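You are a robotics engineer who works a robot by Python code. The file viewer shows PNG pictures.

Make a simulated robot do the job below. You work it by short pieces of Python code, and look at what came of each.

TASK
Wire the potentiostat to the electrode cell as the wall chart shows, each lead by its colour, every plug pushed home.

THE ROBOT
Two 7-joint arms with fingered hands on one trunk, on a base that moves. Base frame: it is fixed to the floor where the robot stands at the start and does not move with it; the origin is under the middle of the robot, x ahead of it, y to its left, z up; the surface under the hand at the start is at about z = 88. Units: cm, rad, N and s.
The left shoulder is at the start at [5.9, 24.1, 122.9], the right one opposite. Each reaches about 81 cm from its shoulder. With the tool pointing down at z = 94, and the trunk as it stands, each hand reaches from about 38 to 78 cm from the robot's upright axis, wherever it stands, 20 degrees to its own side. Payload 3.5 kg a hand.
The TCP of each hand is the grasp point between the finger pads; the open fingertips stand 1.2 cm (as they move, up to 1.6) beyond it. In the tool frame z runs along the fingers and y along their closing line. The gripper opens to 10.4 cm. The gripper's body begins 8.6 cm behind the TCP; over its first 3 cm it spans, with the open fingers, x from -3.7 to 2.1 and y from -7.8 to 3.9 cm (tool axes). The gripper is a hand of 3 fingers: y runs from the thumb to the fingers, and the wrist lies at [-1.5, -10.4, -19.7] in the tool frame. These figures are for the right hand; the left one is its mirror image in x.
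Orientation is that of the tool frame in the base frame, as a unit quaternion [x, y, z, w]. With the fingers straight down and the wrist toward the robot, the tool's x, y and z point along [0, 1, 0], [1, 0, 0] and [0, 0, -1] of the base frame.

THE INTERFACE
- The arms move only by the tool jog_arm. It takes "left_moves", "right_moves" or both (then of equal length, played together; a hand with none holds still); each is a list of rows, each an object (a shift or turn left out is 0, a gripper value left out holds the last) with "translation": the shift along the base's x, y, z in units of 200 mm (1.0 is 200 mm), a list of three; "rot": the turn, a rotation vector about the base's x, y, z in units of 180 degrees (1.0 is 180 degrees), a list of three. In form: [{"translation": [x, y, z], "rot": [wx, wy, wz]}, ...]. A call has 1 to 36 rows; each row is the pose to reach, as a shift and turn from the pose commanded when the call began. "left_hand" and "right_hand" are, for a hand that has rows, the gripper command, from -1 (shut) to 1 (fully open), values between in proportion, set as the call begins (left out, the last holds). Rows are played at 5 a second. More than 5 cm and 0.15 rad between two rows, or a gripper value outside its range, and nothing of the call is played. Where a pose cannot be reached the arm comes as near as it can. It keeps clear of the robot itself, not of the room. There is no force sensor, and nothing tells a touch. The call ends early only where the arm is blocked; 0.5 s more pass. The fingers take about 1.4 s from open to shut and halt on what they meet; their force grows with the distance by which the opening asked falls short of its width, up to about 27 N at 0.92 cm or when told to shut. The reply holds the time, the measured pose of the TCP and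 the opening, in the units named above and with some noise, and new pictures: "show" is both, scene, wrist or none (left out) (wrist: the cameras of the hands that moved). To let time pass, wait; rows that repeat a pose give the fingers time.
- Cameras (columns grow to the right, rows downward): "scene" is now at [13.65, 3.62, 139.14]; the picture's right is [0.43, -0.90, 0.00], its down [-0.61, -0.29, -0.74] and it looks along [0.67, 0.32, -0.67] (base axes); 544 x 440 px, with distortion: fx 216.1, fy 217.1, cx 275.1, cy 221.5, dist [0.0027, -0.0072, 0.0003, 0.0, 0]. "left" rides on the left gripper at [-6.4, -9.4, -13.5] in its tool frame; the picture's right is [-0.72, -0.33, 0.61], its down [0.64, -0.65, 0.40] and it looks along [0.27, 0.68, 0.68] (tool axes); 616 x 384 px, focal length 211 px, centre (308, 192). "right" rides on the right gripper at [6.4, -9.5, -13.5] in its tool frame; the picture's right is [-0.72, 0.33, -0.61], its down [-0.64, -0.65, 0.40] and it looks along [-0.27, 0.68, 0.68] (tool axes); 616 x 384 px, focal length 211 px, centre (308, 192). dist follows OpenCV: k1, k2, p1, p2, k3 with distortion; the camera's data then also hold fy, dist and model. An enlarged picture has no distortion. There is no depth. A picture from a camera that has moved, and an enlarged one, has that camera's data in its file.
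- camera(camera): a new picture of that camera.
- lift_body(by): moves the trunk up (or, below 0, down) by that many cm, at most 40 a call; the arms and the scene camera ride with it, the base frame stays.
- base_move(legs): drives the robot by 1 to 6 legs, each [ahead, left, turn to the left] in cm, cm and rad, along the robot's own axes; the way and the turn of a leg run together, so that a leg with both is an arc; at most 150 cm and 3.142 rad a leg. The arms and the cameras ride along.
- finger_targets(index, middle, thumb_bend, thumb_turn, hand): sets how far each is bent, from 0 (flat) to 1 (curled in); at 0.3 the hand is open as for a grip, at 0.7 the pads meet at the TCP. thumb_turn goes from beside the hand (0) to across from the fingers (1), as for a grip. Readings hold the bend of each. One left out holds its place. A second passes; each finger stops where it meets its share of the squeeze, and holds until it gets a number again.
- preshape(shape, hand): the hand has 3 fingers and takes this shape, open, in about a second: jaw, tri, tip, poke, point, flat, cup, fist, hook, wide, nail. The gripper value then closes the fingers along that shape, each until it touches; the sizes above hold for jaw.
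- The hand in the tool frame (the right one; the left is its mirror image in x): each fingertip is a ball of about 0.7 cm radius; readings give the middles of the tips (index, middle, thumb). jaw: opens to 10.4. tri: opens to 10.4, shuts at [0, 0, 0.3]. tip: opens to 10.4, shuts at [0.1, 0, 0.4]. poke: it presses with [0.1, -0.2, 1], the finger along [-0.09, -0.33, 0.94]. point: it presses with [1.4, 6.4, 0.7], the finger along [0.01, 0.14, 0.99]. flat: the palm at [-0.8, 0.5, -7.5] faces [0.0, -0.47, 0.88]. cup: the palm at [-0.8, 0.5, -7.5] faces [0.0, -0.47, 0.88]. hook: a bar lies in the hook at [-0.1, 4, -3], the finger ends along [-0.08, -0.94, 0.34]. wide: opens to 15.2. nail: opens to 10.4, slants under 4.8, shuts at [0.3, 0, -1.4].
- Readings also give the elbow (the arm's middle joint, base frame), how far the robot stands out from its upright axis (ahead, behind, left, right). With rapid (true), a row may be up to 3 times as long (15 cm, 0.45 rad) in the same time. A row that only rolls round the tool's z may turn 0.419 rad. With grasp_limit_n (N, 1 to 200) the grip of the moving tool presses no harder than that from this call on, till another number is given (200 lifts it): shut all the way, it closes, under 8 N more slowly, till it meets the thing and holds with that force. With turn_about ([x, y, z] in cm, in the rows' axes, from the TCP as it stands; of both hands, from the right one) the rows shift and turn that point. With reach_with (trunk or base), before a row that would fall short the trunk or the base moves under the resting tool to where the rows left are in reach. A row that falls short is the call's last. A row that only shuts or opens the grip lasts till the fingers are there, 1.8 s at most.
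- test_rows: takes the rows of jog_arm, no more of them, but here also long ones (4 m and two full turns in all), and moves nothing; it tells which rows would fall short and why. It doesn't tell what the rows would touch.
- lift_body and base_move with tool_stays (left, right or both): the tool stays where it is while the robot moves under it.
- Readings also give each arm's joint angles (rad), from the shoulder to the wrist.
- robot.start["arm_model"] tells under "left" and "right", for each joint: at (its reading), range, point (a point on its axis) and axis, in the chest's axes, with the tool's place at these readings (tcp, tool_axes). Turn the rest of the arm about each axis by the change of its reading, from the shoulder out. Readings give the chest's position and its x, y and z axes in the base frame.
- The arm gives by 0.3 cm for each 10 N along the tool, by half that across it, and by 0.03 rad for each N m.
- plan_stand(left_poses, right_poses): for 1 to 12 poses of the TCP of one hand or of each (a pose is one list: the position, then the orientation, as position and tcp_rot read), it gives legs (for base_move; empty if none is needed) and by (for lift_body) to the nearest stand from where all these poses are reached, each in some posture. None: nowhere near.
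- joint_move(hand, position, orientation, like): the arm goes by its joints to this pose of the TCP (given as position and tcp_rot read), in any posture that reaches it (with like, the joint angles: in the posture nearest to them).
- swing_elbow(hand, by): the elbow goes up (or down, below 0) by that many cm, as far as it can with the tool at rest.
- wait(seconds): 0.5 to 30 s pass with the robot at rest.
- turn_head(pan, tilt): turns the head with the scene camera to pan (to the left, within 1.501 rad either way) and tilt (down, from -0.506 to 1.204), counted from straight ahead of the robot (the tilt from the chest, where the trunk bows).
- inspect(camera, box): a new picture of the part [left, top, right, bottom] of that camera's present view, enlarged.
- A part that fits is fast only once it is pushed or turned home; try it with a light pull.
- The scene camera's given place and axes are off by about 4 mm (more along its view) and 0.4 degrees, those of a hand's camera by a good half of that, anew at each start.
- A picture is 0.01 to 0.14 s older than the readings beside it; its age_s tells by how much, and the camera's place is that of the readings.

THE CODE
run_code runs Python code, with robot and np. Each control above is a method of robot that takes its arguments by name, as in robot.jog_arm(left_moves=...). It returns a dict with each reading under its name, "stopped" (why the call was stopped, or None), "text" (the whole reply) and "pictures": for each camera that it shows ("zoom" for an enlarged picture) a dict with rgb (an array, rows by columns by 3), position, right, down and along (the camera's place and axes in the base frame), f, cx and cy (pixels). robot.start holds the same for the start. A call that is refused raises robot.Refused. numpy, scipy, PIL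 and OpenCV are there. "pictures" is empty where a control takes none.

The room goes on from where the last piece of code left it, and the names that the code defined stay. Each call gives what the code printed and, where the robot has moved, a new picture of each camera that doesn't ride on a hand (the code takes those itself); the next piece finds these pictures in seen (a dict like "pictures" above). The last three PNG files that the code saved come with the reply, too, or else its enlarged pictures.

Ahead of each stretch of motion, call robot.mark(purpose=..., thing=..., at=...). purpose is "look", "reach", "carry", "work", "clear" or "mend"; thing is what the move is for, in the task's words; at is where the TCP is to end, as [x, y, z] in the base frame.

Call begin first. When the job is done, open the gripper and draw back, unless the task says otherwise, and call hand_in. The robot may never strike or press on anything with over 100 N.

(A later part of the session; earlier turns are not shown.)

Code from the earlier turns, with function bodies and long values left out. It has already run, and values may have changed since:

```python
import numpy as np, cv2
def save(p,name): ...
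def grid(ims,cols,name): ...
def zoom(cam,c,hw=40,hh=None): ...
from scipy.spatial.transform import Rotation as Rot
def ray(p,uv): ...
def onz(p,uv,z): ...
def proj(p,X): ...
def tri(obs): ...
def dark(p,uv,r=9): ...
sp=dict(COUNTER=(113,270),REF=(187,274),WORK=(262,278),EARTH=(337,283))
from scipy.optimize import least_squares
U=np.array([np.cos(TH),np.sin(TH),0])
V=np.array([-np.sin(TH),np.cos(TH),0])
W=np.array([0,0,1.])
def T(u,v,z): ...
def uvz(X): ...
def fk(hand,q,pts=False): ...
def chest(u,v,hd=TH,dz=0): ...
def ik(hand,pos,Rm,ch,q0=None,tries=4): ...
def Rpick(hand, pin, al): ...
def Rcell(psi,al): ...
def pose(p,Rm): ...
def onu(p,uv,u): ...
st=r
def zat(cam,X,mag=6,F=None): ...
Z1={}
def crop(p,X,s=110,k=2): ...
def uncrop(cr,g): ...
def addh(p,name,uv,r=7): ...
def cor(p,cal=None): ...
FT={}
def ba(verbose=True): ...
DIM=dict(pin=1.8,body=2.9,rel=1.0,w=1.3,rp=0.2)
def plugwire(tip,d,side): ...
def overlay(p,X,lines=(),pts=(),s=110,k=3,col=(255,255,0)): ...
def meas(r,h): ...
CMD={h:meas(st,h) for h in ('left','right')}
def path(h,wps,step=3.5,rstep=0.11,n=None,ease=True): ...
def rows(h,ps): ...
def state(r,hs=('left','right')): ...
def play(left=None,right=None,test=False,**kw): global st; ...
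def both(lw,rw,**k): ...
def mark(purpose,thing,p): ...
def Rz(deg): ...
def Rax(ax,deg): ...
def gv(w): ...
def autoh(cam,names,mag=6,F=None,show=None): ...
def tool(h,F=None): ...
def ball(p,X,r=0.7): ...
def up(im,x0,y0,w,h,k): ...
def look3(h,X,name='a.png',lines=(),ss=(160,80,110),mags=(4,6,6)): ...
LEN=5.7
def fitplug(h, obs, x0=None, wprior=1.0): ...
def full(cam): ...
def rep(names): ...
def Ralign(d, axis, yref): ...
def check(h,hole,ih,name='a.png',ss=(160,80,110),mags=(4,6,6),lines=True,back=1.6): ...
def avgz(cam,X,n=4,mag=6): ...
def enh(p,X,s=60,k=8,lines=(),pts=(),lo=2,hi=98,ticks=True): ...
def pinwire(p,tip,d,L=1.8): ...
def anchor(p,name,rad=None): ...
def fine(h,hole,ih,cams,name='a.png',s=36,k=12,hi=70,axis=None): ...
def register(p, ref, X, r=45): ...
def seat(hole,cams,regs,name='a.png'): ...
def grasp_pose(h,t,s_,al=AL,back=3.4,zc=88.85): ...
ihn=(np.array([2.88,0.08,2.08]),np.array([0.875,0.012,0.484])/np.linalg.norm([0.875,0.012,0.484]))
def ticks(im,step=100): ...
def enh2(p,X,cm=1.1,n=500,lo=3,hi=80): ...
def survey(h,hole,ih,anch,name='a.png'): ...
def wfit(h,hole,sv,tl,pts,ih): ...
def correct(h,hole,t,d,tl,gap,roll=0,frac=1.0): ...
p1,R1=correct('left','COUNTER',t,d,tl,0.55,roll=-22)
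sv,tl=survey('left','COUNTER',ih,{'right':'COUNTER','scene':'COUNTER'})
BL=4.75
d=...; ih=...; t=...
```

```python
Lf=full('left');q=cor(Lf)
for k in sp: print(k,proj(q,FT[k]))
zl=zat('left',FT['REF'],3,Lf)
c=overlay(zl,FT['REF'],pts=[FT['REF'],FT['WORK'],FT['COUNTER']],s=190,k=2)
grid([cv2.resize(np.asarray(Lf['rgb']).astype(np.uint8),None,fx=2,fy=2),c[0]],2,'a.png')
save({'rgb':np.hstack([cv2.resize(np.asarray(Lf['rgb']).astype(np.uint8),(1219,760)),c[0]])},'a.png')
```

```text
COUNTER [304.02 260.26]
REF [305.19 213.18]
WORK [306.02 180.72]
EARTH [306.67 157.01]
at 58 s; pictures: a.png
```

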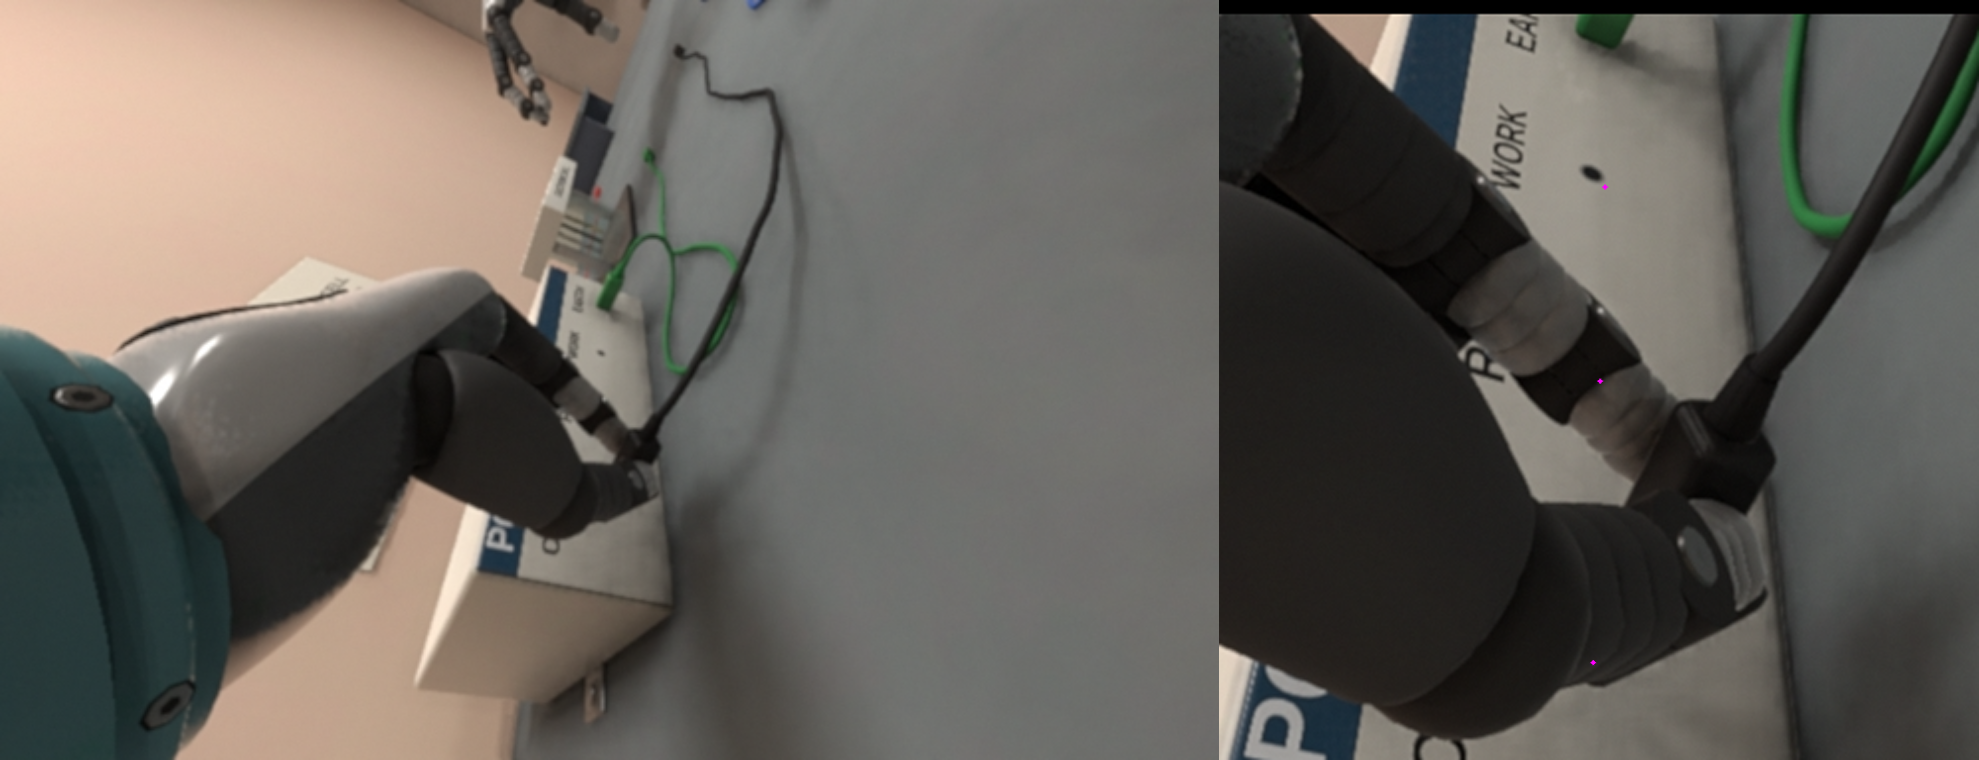

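```python
def rect(p,t,d,L0=-0.5,L1=6.3,hw=1.0,ppc=280):
    q=cor(p);v=t-2.8*d-q['position'];n=np.cross(v,d);n/=np.linalg.norm(n)
    xs=np.arange(L0,L1,1/ppc);ys=np.arange(-hw,hw,1/ppc)
    X=t[None,None]-xs[None,:,None]*d+ys[:,None,None]*n-q['position']
    z=X@q['along'];mx=q['cx']-.5+q['f']*(X@q['right'])/z;my=q['cy']-.5+q['f']*(X@q['down'])/z
    im=cv2.remap(np.asarray(p['rgb'],np.float32),mx.astype(np.float32),my.astype(np.float32),cv2.INTER_CUBIC)
    im=np.clip(im*1.7,0,255).astype(np.uint8)
    for x in np.arange(0,6.1,0.5): cv2.line(im,(int((x-L0)*ppc),0),(int((x-L0)*ppc),30 if x%1 else 60),(255,255,0),1)
    cv2.line(im,(0,int(hw*ppc)),(40,int(hw*ppc)),(255,255,0),1)
    print('view angle to axis',np.degrees(np.arccos(v@d/np.linalg.norm(v))))
    return im
tb=FT['bLt'];db=tb-FT['bLs'];db[2]=0;db/=np.linalg.norm(db)
grid([rect(Z1[c,'bL'],tb,db) for c in ('right','left','scene')],1,'a.png')
```

```text
view angle to axis 77.69112408073919
view angle to axis 106.24606431333717
view angle to axis 73.10168691801775
at 58 s; pictures: a.png
```

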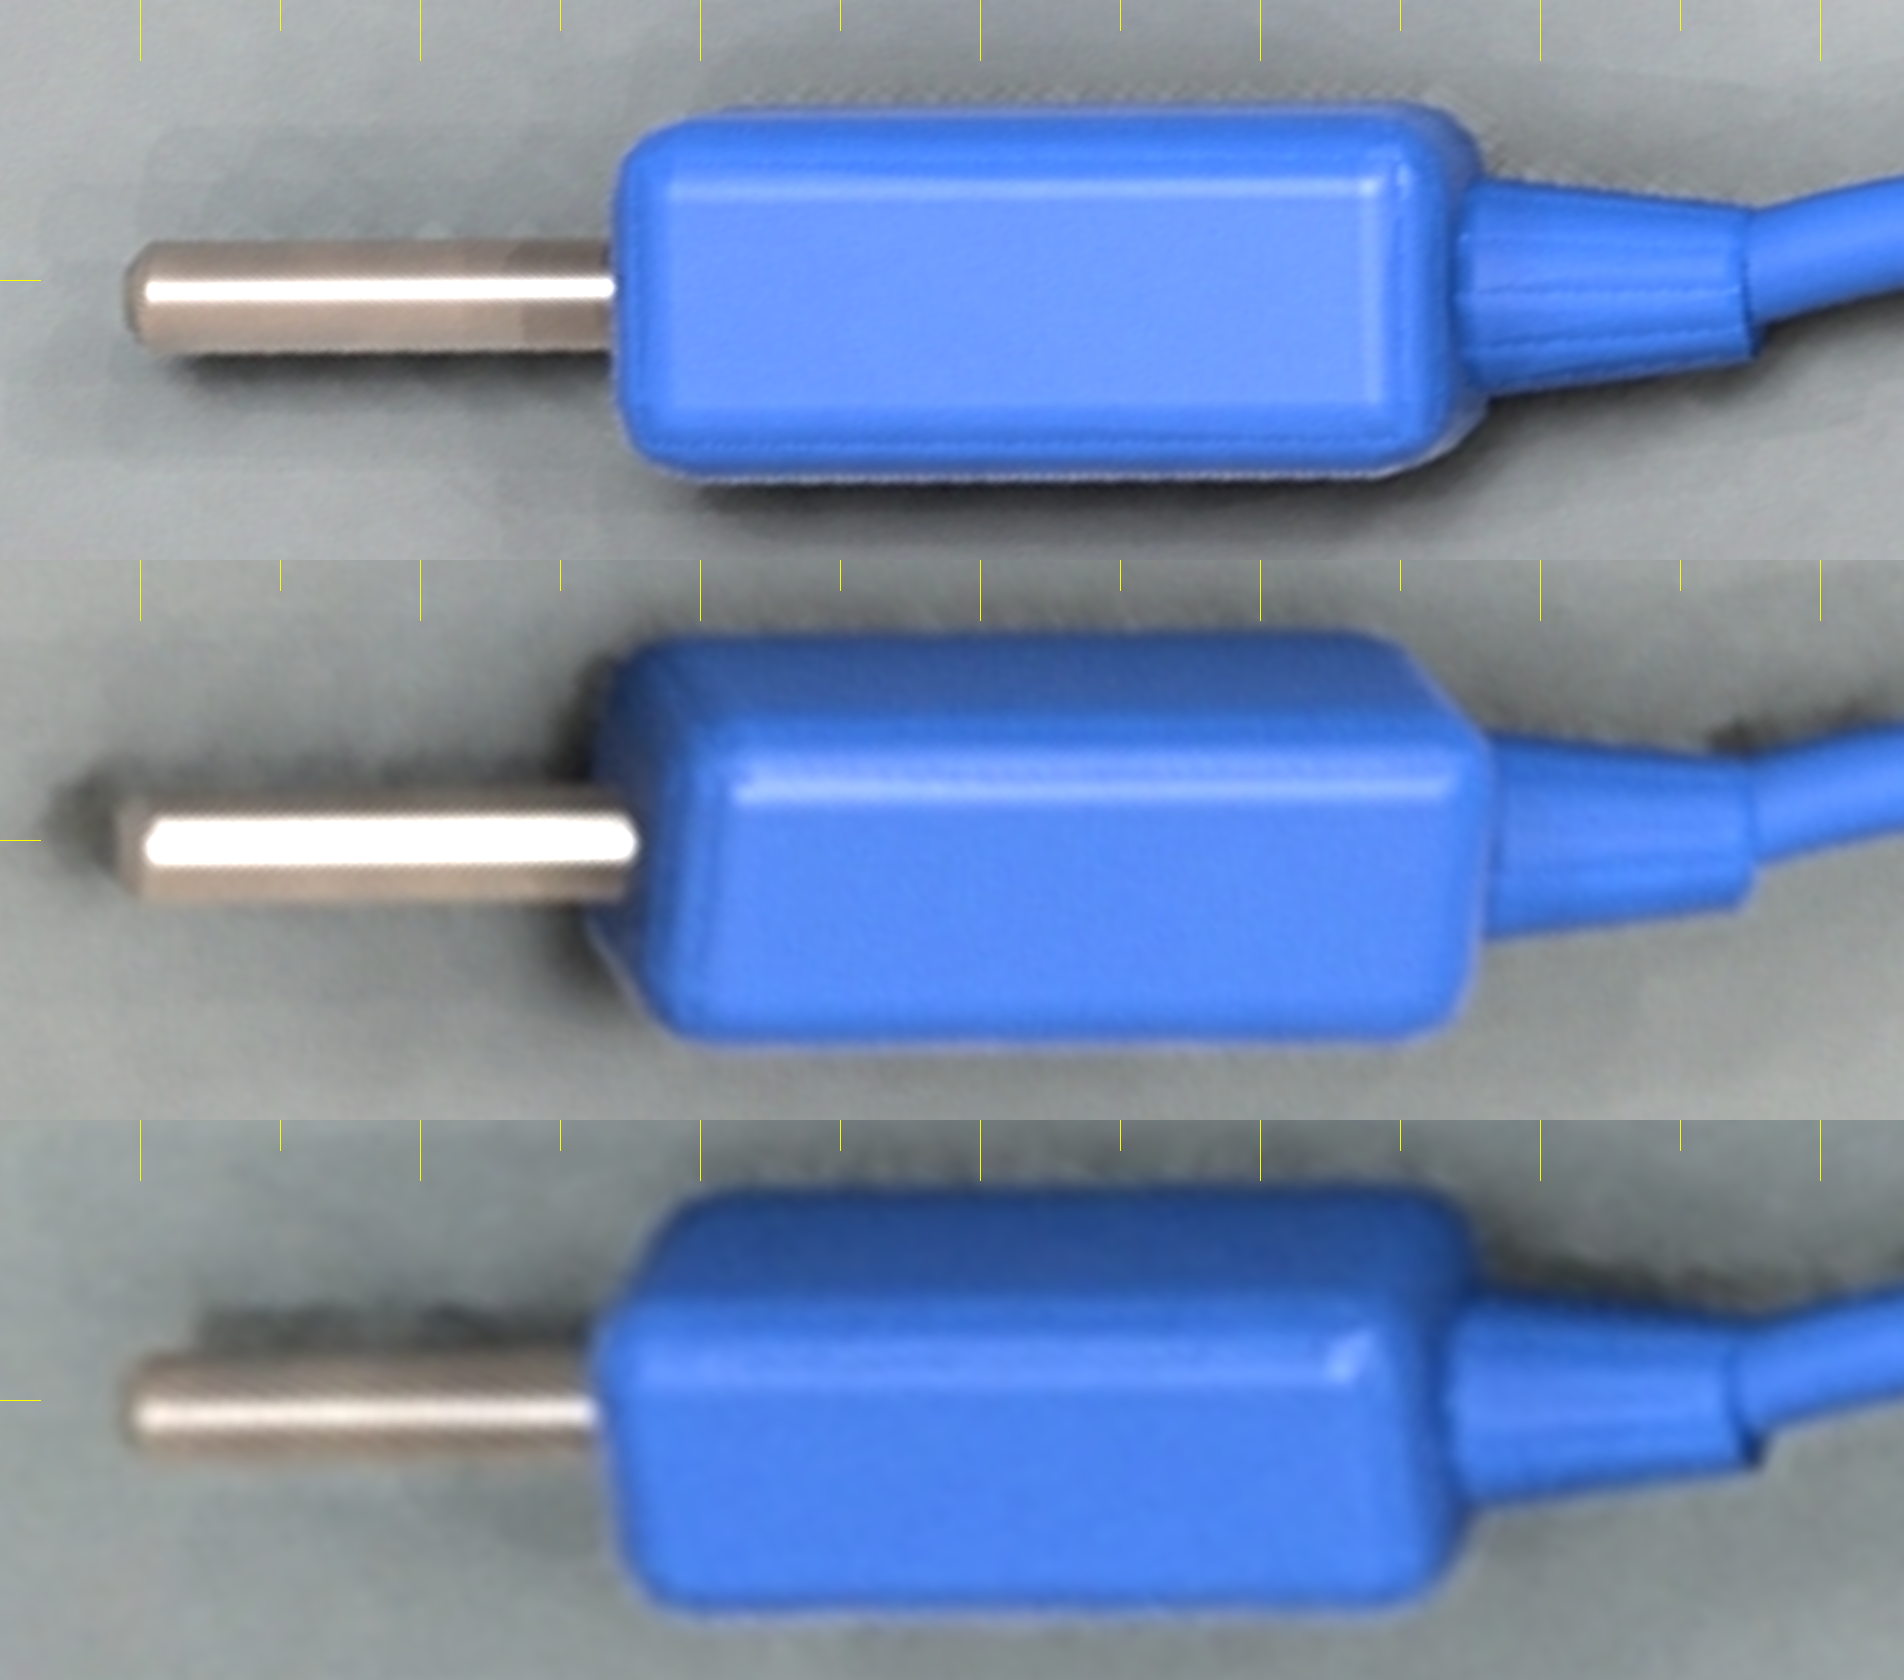

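```python
LEN=5.8;BL=4.8;DIM.update(pin=1.8,body=3.0,rel=1.0)
def nosek(q,t,d):
    v=t-q['position'];c=abs(v@d)/np.linalg.norm(v);ct=c/np.sqrt(1-c*c);return -max(0.14*ct,0.2*ct-0.07)
def wfit(h,hole,sv,tl,pts,ih,own=0.15,quiet=False):
    t0=tl[0]+tl[1]@ih[0];d0=tl[1]@ih[1];e1=np.cross(d0,tl[1][:,1]);e1/=np.linalg.norm(e1);e2=np.cross(d0,e1)
    def mk(x):
        d=d0+x[3]*e1+x[4]*e2;d/=np.linalg.norm(d);return t0-3.4*d0+x[:3]+3.4*d,d
    qs={c:cor(sv[c][0]) for c in sv}
    def res(x):
        t,d=mk(x);out=[]
        for c,j,k,g in pts:
            q=qs[c];uv=uncrop(sv[c][j],g);off=x[5:8] if c==h else 0
            if k=='a':
                a=proj(q,t+off);b=proj(q,t-3*d+off);n=np.array([-(b-a)[1],(b-a)[0]]);n/=np.linalg.norm(n)
                out.append(np.array([(uv-a)@n*((t-q['position'])@q['along'])/q['f']]))
            else:
                X=t-d*{'s':LEN,'n':nosek(q,t,d),'b':BL}.get(k,k)+off;out.append((proj(q,X)-uv)*((X-q['position'])@q['along'])/q['f'])
        return out
    wts=np.concatenate([np.full(1 if k=='a' else 2,1/(0.06 if k=='b' else 0.03)) for c,j,k,g in pts])
    r=least_squares(lambda x:np.r_[np.concatenate(res(x))*wts,x[:3]/0.4,x[3:5]/0.15,x[5:]/own],np.zeros(8));t,d=mk(r.x)
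    C=np.linalg.inv(r.jac.T@r.jac);J=np.c_[np.eye(3),3.4*e1,3.4*e2];Ct=J@C[:5,:5]@J.T;B=np.array([U,V,W])
    print('tip-hole',uvz(t-FT[hole]),'sd',np.sqrt(np.diag(B@Ct@B.T)),'dir',np.round(uvz(d),3).tolist(),'own shift',uvz(r.x[5:]),'res',[np.round(e,2).tolist() for e in res(r.x)])
    ih=(tl[1].T@(t-tl[0]),tl[1].T@d);print('in hand',ih)
    return t,d,ih
pts=[('right',1,'n',(260,299)),('right',1,'a',(95,200)),('right',2,'s',(200,755)),('right',2,'b',(383,862)),('scene',1,'n',(717,236)),('scene',2,'s',(768,803)),('scene',2,'b',(868,685)),('left',2,'s',(1248,648)),('left',2,'b',(1168,785))]
t,d,ih=wfit('left','COUNTER',sv,tl,pts,ih)
```

```text
tip-hole [-0.7   0.45 -0.14] sd [0.03 0.04 0.03] dir [0.989, 0.136, -0.056] own shift [-0.04 -0.14  0.2 ] res [[-0.0, -0.01], [-0.0], [0.03, -0.01], [0.0, -0.02], [0.01, 0.0], [0.01, 0.02], [-0.06, 0.06], [0.0, 0.0], [0.03, 0.01]]
in hand (array([ 2.92, -0.59,  2.25]), array([ 0.89, -0.06,  0.45]))
at 58 s; pictures: none, as the robot has not moved
```

```python
pm=np.mean([tl[0],meas(st,'left')[0],tl[0]+T(0.04,0.14,-0.2)],axis=0)
ihm=(tl[1].T@(t-pm),ih[1]);print(ihm)
R1=Rax(U,1)@Ralign(ihm[1],U,-V);p1=FT['COUNTER']-U*0.55-R1@ihm[0]
print(uvz(p1))
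e,q=ik('left',p1+U*2.9,R1,(np.array(st['chest position']),np.array(st['chest axes']).T),q0=st['left_joint angles'],tries=1);print(e,q)
R1=Rax(U,6)@Ralign(ihm[1],U,-V);p1=FT['COUNTER']-U*0.55-R1@ihm[0]
e,q=ik('left',p1+U*2.9,R1,(np.array(st['chest position']),np.array(st['chest axes']).T),q0=st['left_joint angles'],tries=1);print(e,q)
r=play(left=path('left',[(p1,R1)],step=1.0,rstep=0.11))
ih=ihm
sv,tl=survey('left','COUNTER',ih,{'right':'COUNTER','scene':'REF'})
```

```text
(array([ 2.91, -0.46,  2.15]), array([ 0.89, -0.06,  0.45]))
[72.03 60.68 92.61]
0.11209333344935873 [ 1.36  0.57 -0.74  0.2   1.65 -1.42 -2.34]
4.0337679099429594e-05 [ 1.25  0.67 -0.78  0.53  1.64 -1.36 -2.15]
left uvz [71.86 60.39 92.69] err [-0.17 -0.23  0.11] rot err deg [ 3.13  0.1  -0.99] w 1.01 tips [[-0.07, 1.0, 0.41], [0.9, -0.19, -5.9], [-0.12, -1.21, 0.26]] q [1.072, 0.84, -0.724, 0.96, 1.62, -1.312, -1.957] elbow [ 37.31  64.55 112.43]
stopped None chest [ 16.08  19.18 123.09]
anchor COUNTER [-2.88 -6.75]
anchor REF [0.35 0.64]
at 60 s; pictures: scene, a.png
```

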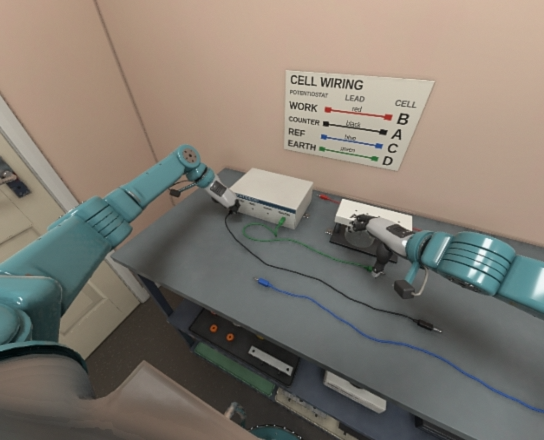

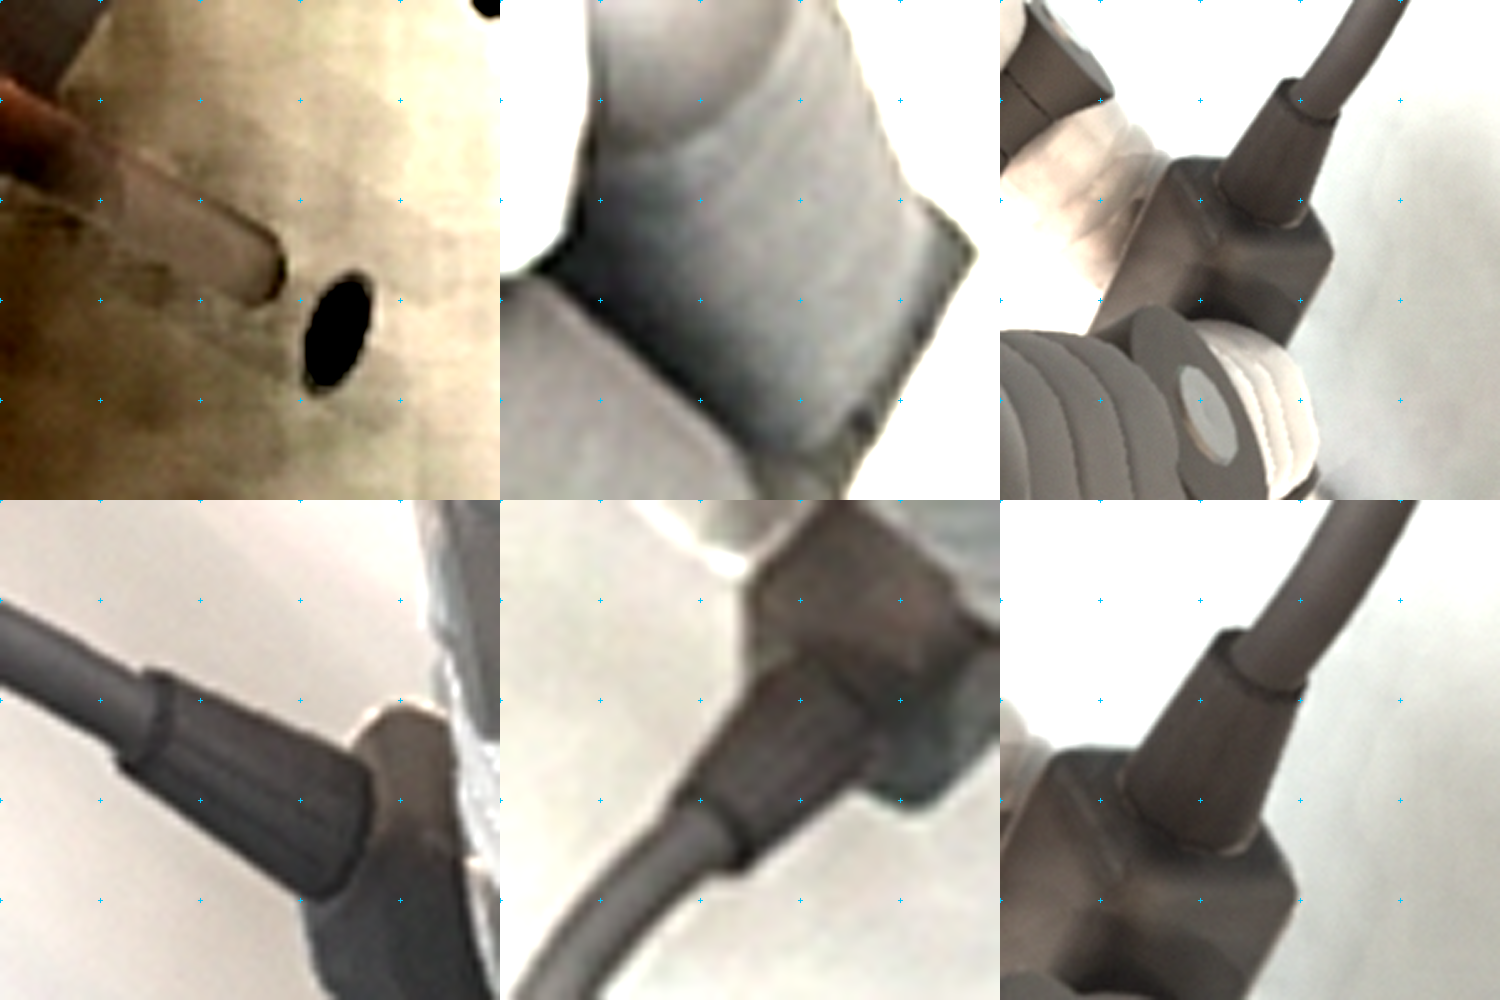

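```python
dRr=Rot.from_rotvec(np.radians([3.17,0.3,-0.85])).as_matrix()
CMD['left']=(CMD['left'][0]+T(-0.14,-0.2,0.14),dRr@CMD['left'][1])
print(uvz(tl[0]-CMD['left'][0]),np.degrees(Rot.from_matrix(tl[1]@CMD['left'][1].T).as_rotvec()))
pts=[('right',1,'n',(283,281)),('right',1,'a',(120,185)),('right',2,'s',(140,715)),('right',2,'b',(335,828)),('scene',2,'s',(712,838)),('scene',2,'b',(832,712)),('left',2,'s',(1263,665)),('left',2,'b',(1192,805))]
t,d,ih=wfit('left','COUNTER',sv,tl,pts,ih)
```

```text
[0.19 0.01 0.02] [-0.06 -0.03  0.06]
tip-hole [-0.54 -0.2   0.17] sd [0.03 0.08 0.04] dir [1.0, 0.005, 0.015] own shift [ 0.08 -0.06  0.1 ] res [[0.01, -0.01], [0.01], [0.02, -0.01], [0.02, -0.02], [0.0, 0.01], [-0.04, 0.05], [0.01, -0.01], [-0.01, 0.02]]
in hand (array([ 2.84, -0.45,  2.17]), array([ 0.89, -0.08,  0.45]))
at 60 s; pictures: none, as the robot has not moved
```

```python
p0,R0=CMD['left'];p1=p0+V*0.2-W*0.155
mark('work','black plug into COUNTER',p1+U*2.35)
r=play(left=[(p1+U*x,R0) for x in (0.1,0.3,0.5,0.65,0.8)])
def mouth(h,hole,ih,cams,name='a.png'):
    ax=U if hole in sp else -W;ims=[]
    for cam in cams:
        z_=avgz(cam,FT[hole]-ax*0.5,3);ims.append(enh2(z_,FT[hole]-ax*0.2,cm=1.0,n=800,lo=8,hi=90)[0])
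    grid(ims,len(ims),name)
mouth('left','COUNTER',ih,['right'])
```

```text
left uvz [72.85 60.68 92.49] err [ 0.16  0.06 -0.07] rot err deg [0.09 0.28 0.05] w 1.01 tips [[-0.07, 1.0, 0.41], [0.9, -0.19, -5.9], [-0.12, -1.21, 0.26]] q [1.112, 0.803, -0.735, 0.878, 1.602, -1.326, -1.99] elbow [ 38.28  63.65 112.48]
stopped None chest [ 16.09  19.18 123.09]
at 62 s; pictures: scene, a.png
```

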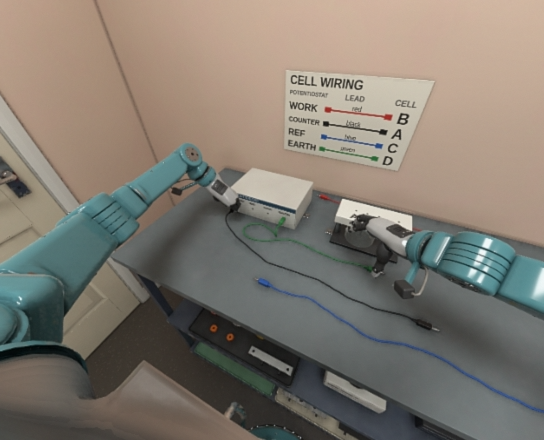

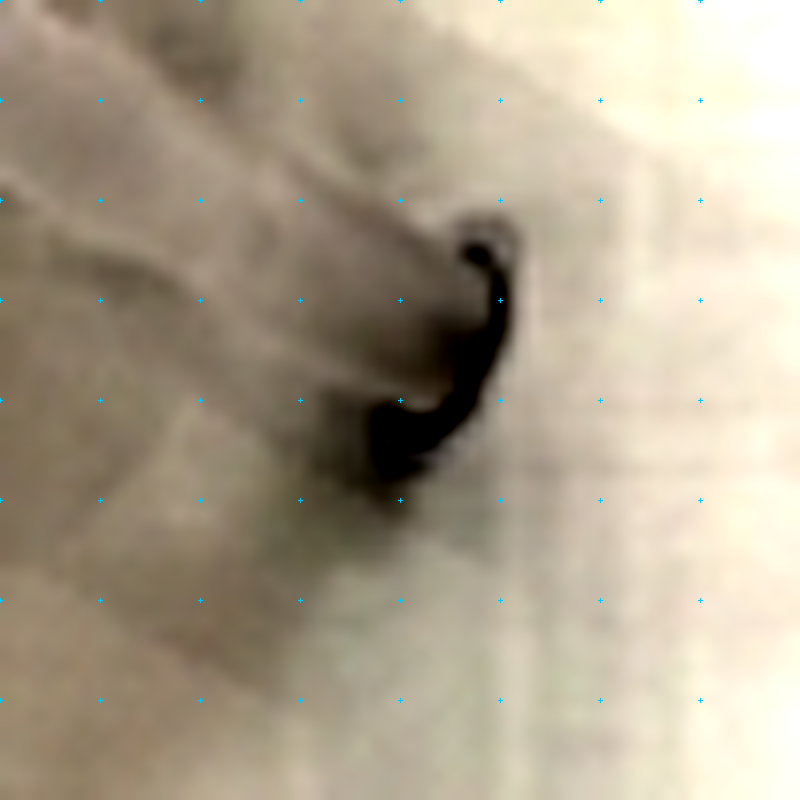

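```python
pn=CMD['left'][0]+U*1.54
r=play(left=[(pn+U*x,R0) for x in (-1.2,-0.8,-0.4,-0.1,0.15,0.35,0.52,0.52)])
def seat(hole,anch,name='a.png'):
    ax=U if hole in sp else -W;ims=[];out={}
    for cam,a in anch.items():
        z_=avgz(cam,FT[hole]-ax*1.5,2)
        try: z_=anchor(z_,a) if isinstance(a,str) else register(z_,a[0],a[1],25)
        except Exception as e: print('no anchor',cam,e)
        q=cor(z_);s=int(2.9*q['f']/((FT[hole]-q['position'])@q['along']));s=min(s,190)
        c=overlay(z_,FT[hole]-ax*2.5,plugwire(FT[hole]+ax*1.8,ax,V),s=s,k=400/s);ims.append(c[0]);out[cam]=(z_,c)
    grid(ims,len(ims),name);return out
se=seat('COUNTER',{'scene':'REF','right':'REF'},'a.png')
r=play(left=[(pn+U*x,R0) for x in (0.1,-0.2,-0.38,-0.38)])
se2=seat('COUNTER',{'scene':'REF','right':'REF'},'b.png')
```

```text
left uvz [74.4  60.63 92.5 ] err [-0.34  0.   -0.06] rot err deg [-0.15  0.51 -0.1 ] w 0.84 tips [[-0.07, 1.0, 0.41], [0.9, -0.19, -5.9], [-0.24, -1.16, 0.23]] q [1.199, 0.714, -0.749, 0.686, 1.573, -1.353, -2.073] elbow [ 40.68  61.36 113.55]
stopped None chest [ 15.85  19.24 122.97]
anchor REF [0.17 0.47]
anchor REF [-2.19 -5.15]
left uvz [74.2  60.65 92.63] err [0.35 0.02 0.07] rot err deg [ 0.24 -0.18  0.15] w 0.77 tips [[-0.07, 1.0, 0.41], [0.9, -0.19, -5.9], [0.06, -1.14, 0.14]] q [1.162, 0.747, -0.738, 0.766, 1.58, -1.335, -2.04] elbow [ 39.77  62.06 113.09]
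stopped None chest [ 16.07  19.16 123.17]
anchor REF [0.26 0.6 ]
anchor REF [-5.1  -6.72]
at 65 s; pictures: scene, a.png, b.png
```

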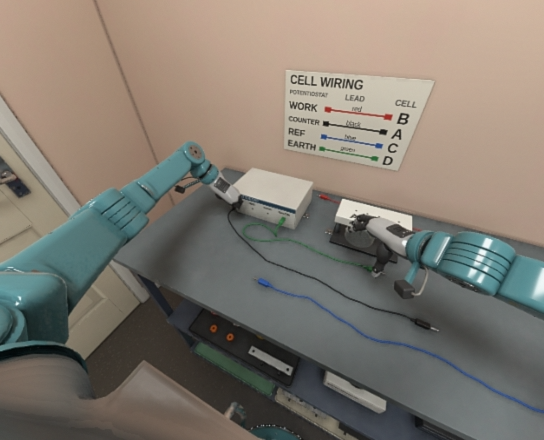

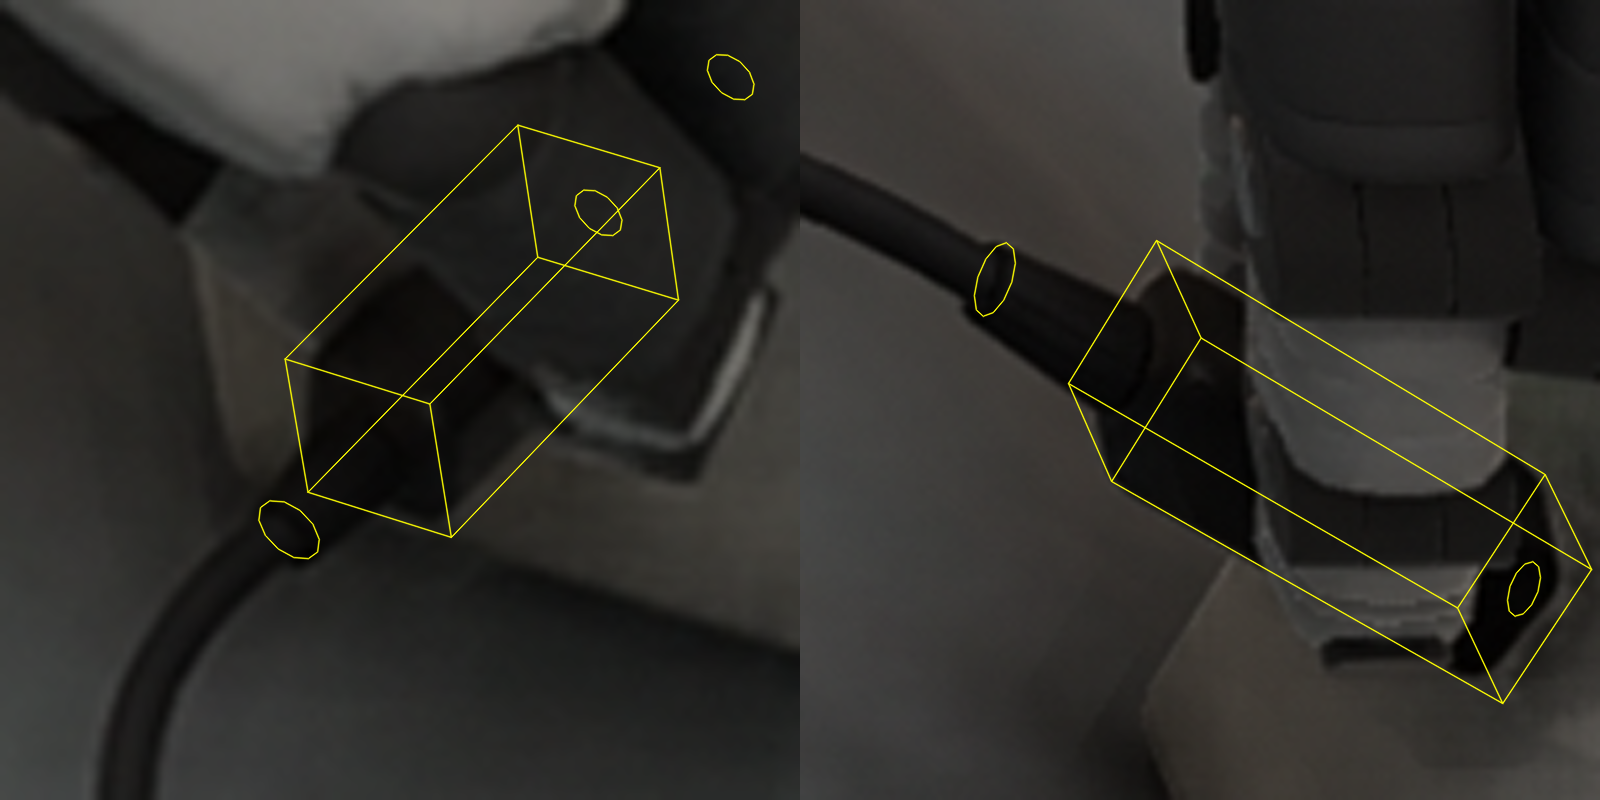

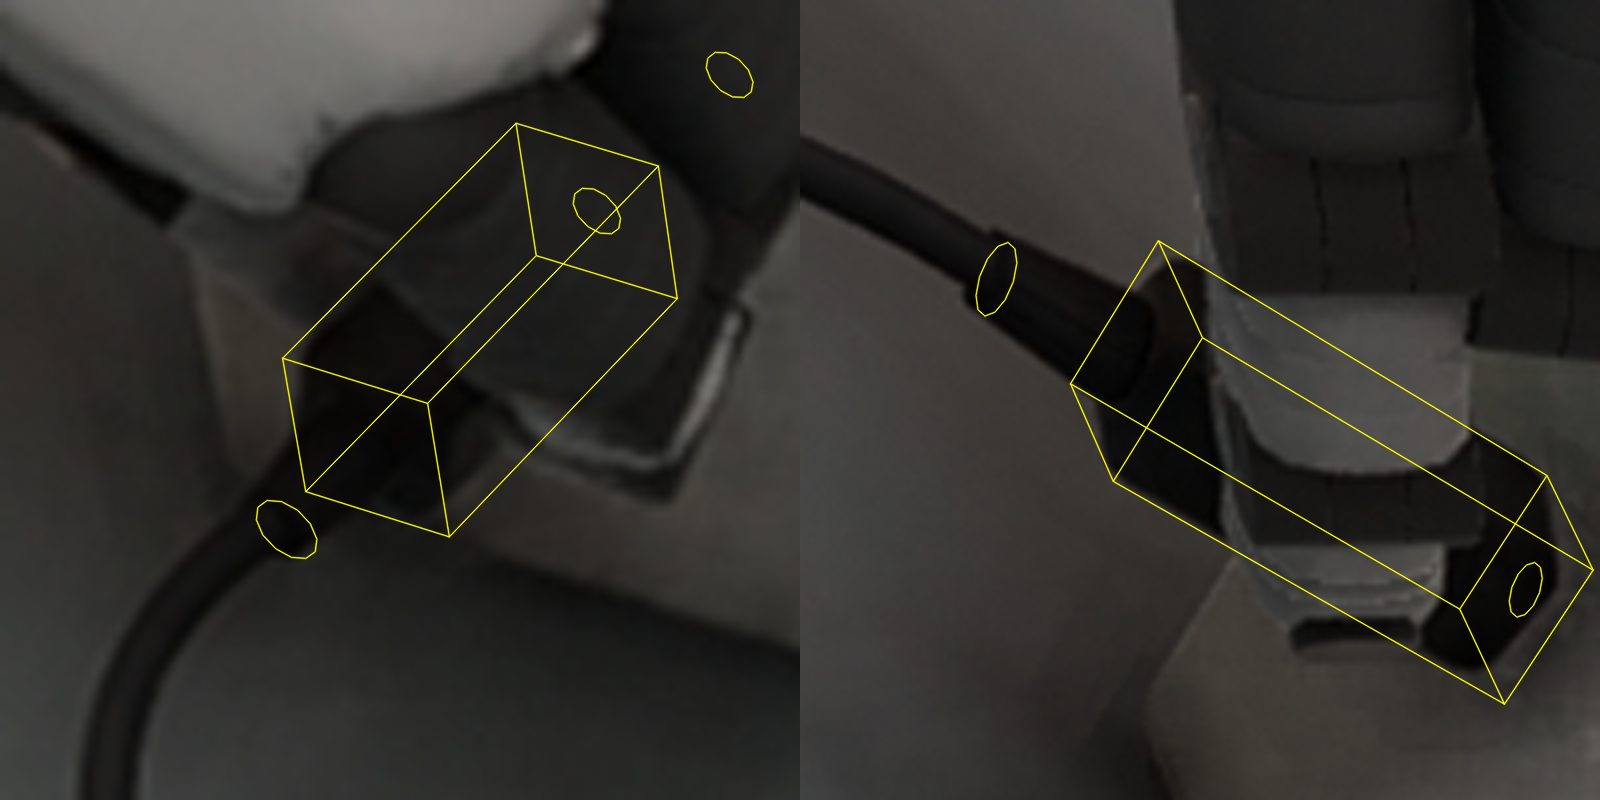

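```python
mark('clear','black plug in COUNTER',pn-U*5+W*7)
r=play(left=[(pn,R0)])
r=play(left=[(pn,R0)],left_hand=gv(2.4))
pg,Rg,gp=grasp_pose('left',FT['bLt'],FT['bLs'],back=3.35)
ps=path('left',[(pn-U*0.8+W*2.2,R0),(pn-U*5+W*6.5-V*3,Rz(15)@R0),(pg+W*7+U*2+V*2,Rz(-15)@Rg),(pg+W*3,Rg)],step=3.0)
print(len(ps));play(left=ps+[(pg,Rg)],test=True)
zs=avgz('scene',gp,1);c=overlay(zs,gp,plugwire(FT['bLt'],(FT['bLt']-FT['bLs']),W),s=200,k=2);save({'rgb':c[0]},'a.png')
```

```text
left uvz [74.19 60.66 92.46] err [-0.03  0.03 -0.1 ] rot err deg [0.09 0.13 0.16] w 0.79 tips [[-0.07, 1.0, 0.41], [0.9, -0.19, -5.9], [0.06, -1.14, 0.14]] q [1.173, 0.737, -0.74, 0.742, 1.576, -1.339, -2.051] elbow [ 39.83  61.94 112.97]
stopped None chest [ 16.01  19.25 123.12]
left uvz [74.12 60.71 92.59] err [-0.1   0.08  0.03] rot err deg [0.1  0.17 0.04] w 2.53 tips [[0.01, 1.91, 0.45], [0.82, -0.44, -4.93], [-0.03, -1.99, 0.33]] q [1.171, 0.738, -0.74, 0.744, 1.576, -1.34, -2.049] elbow [ 39.83  61.94 112.97]
stopped None chest [ 16.01  19.26 123.11]
18
every row is in reach
left fingertips at the last pose, as now bent (base frame): [[38.8, 55.5, 88.8], [37.2, 52.9, 93.8], [35.1, 54.2, 88.9]]
at 67 s; pictures: scene, a.png
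```

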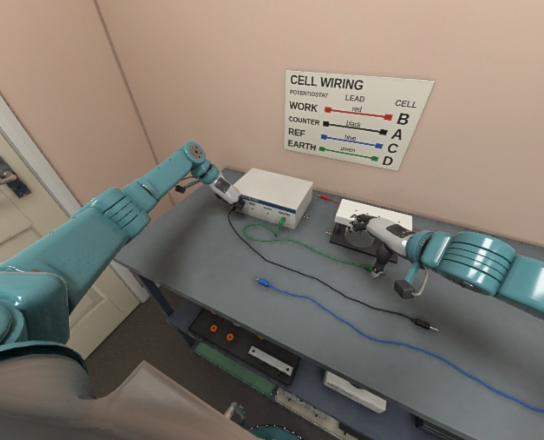

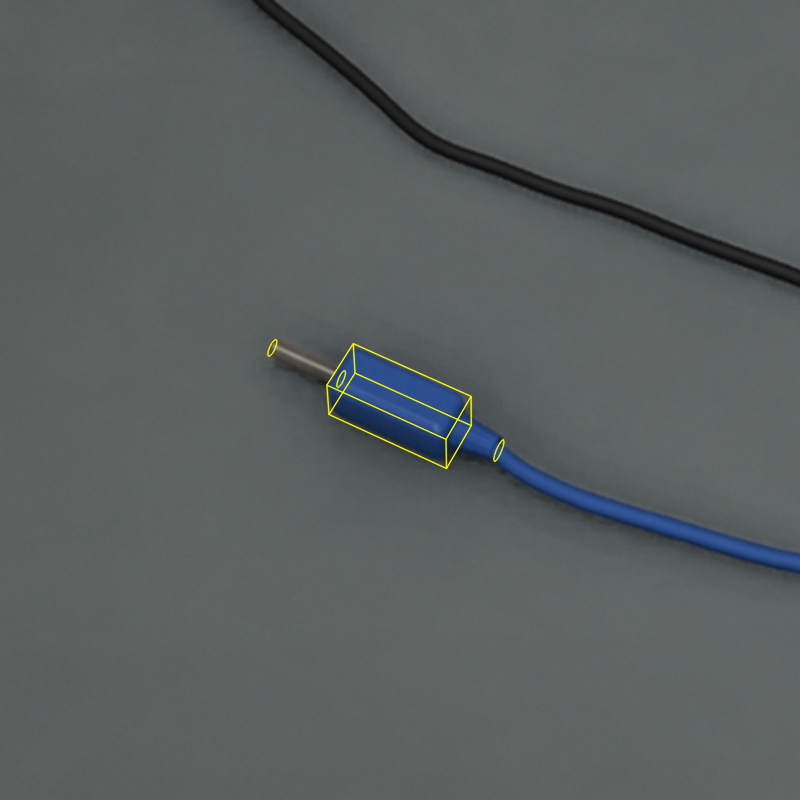

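```python
mark('reach','blue lead, left plug',pg)
ps=path('left',[(pn-U*0.8+W*2.2,R0),(pn-U*5+W*6.5-V*3,Rz(15)@R0),(pg+W*7+U*2+V*2,Rz(-15)@Rg),(pg+W*2,Rg)],step=3.0)
ps+=[(pg+W*x,Rg) for x in (1.1,0.45,0.1,0)]
r=play(left=ps)
o=look3('left',gp,ss=(160,80,160))
se=seat('COUNTER',{'scene':'REF','right':'REF'},'b.png')
```

```text
left uvz [53.56 38.73 89.15] err [ 0.03  0.04 -0.08] rot err deg [-0.37  0.22  0.01] w 2.56 tips [[0.0, 1.87, 0.3], [0.82, -0.35, -4.9], [0.12, -2.03, 0.31]] q [1.077, 0.62, -1.529, 2.176, 0.262, -1.963, 1.185] elbow [ 39.84  58.18 107.85]
stopped None chest [ 15.99  19.24 123.15]
anchor REF [0.17 0.49]
anchor REF [-2.01 -6.68]
at 72 s; pictures: scene, a.png, b.png
```

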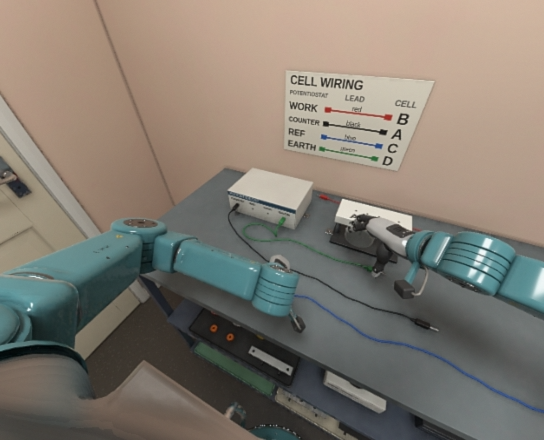

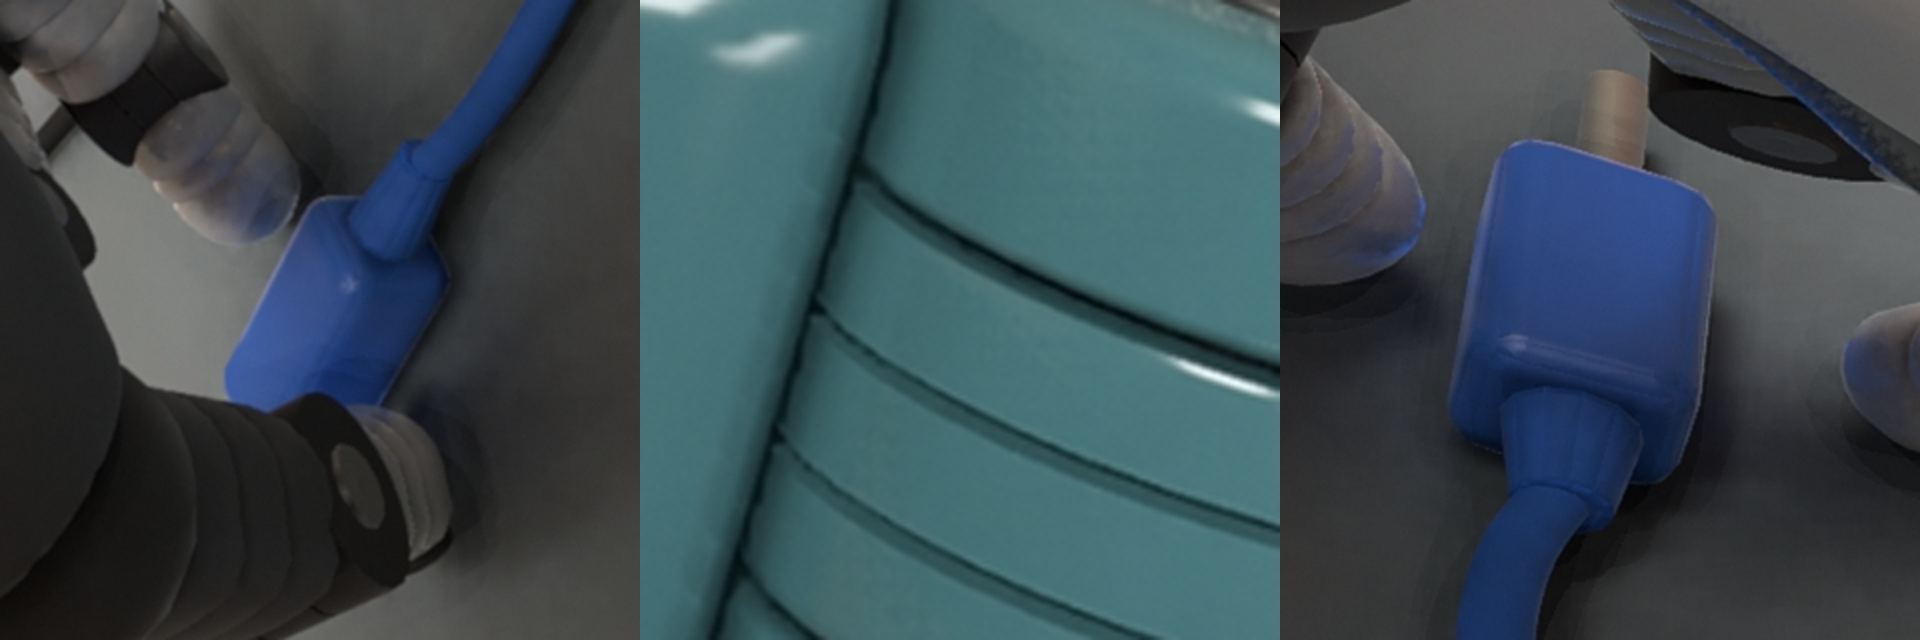

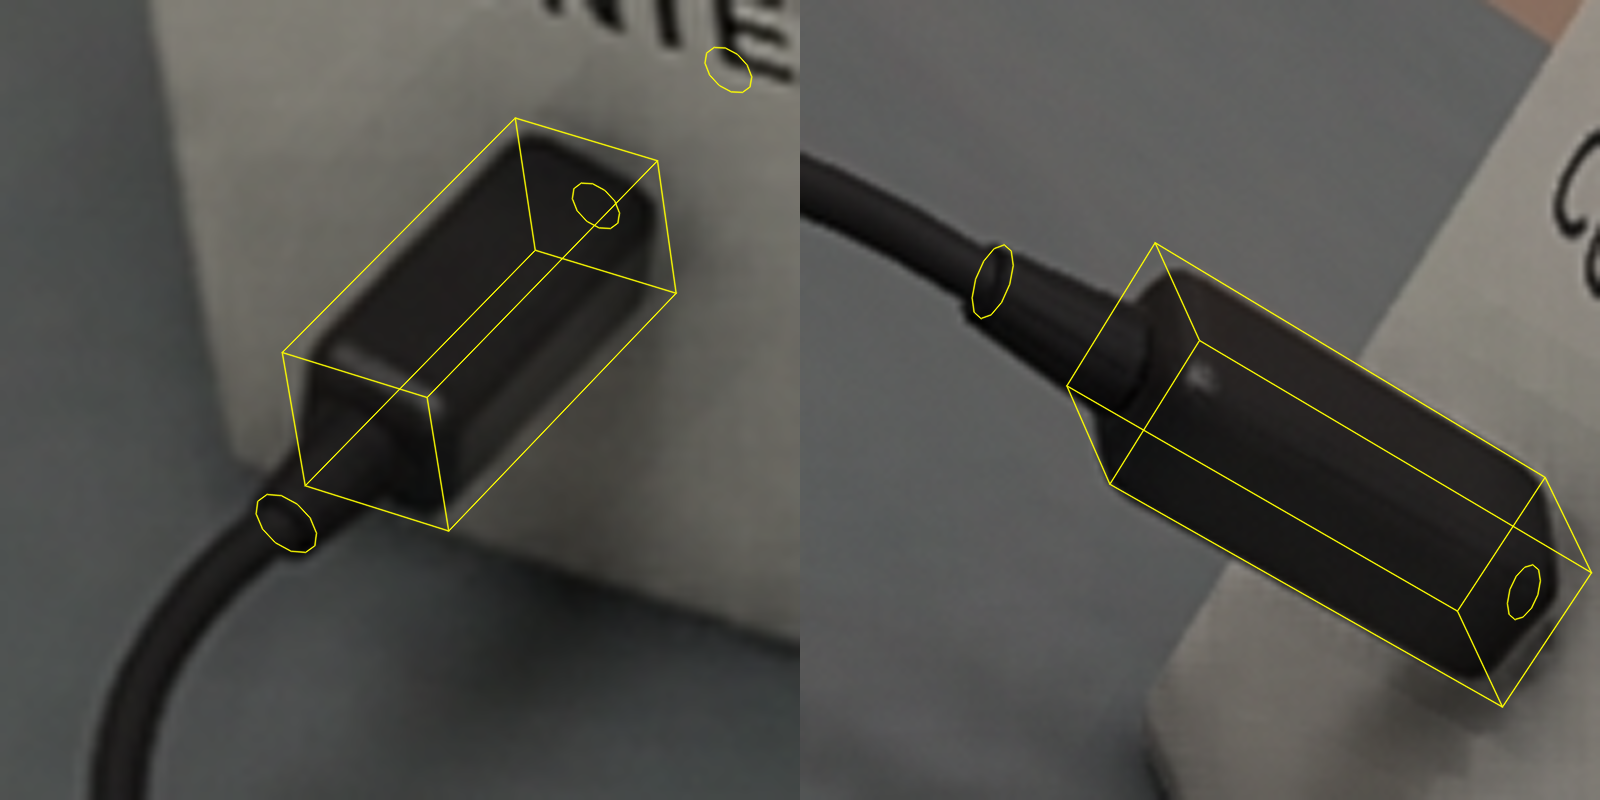

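```python
r=play(left=[CMD['left']],left_hand=-1)
ihn=(np.array([2.88,-0.15,2.1]),np.array([0.885,-0.02,0.465])/np.linalg.norm([0.885,-0.02,0.465]))
Ri=Ralign(ihn[1],U,-V);so=FT['REF']-U*0.9-Ri@ihn[0]
if r['left_grip_width']>0.7:
    mark('carry','blue lead, left plug to REF',so)
    r=play(left=path('left',[(pg+W*3.5+V*0.5,Rg),(T(63,51,96.5),Rz(45)@Ri),(so-U*1.8+W*0.6+V*0.3,Rz(5)@Ri),(so,Ri)],step=2.8))
    sv,tl=survey('left','REF',ihn,{'right':'REF','scene':'WORK'})
```

```text
left uvz [53.64 38.77 89.23] err [ 0.11  0.08 -0.  ] rot err deg [-0.19  0.09 -0.04] w 0.75 tips [[0.01, 1.33, 0.45], [0.82, -0.35, -4.9], [-0.01, -1.35, 0.34]] q [1.077, 0.621, -1.527, 2.178, 0.26, -1.963, 1.185] elbow [ 39.84  58.18 107.85]
stopped None chest [ 15.99  19.24 123.15]
left uvz [71.74 54.99 92.51] err [-0.    0.11 -0.01] rot err deg [ 0.16  0.07 -0.31] w 0.58 tips [[-0.02, 1.14, 0.36], [0.78, -0.16, -5.95], [0.07, -1.13, 0.27]] q [1.321, 0.963, -1.389, 1.096, 2.18, -0.974, -1.929] elbow [ 36.81  66.17 116.55]
stopped None chest [ 16.05  19.24 123.08]
anchor REF [-2.36 -7.04]
anchor WORK [0.35 0.26]
at 77 s; pictures: scene, a.png
```

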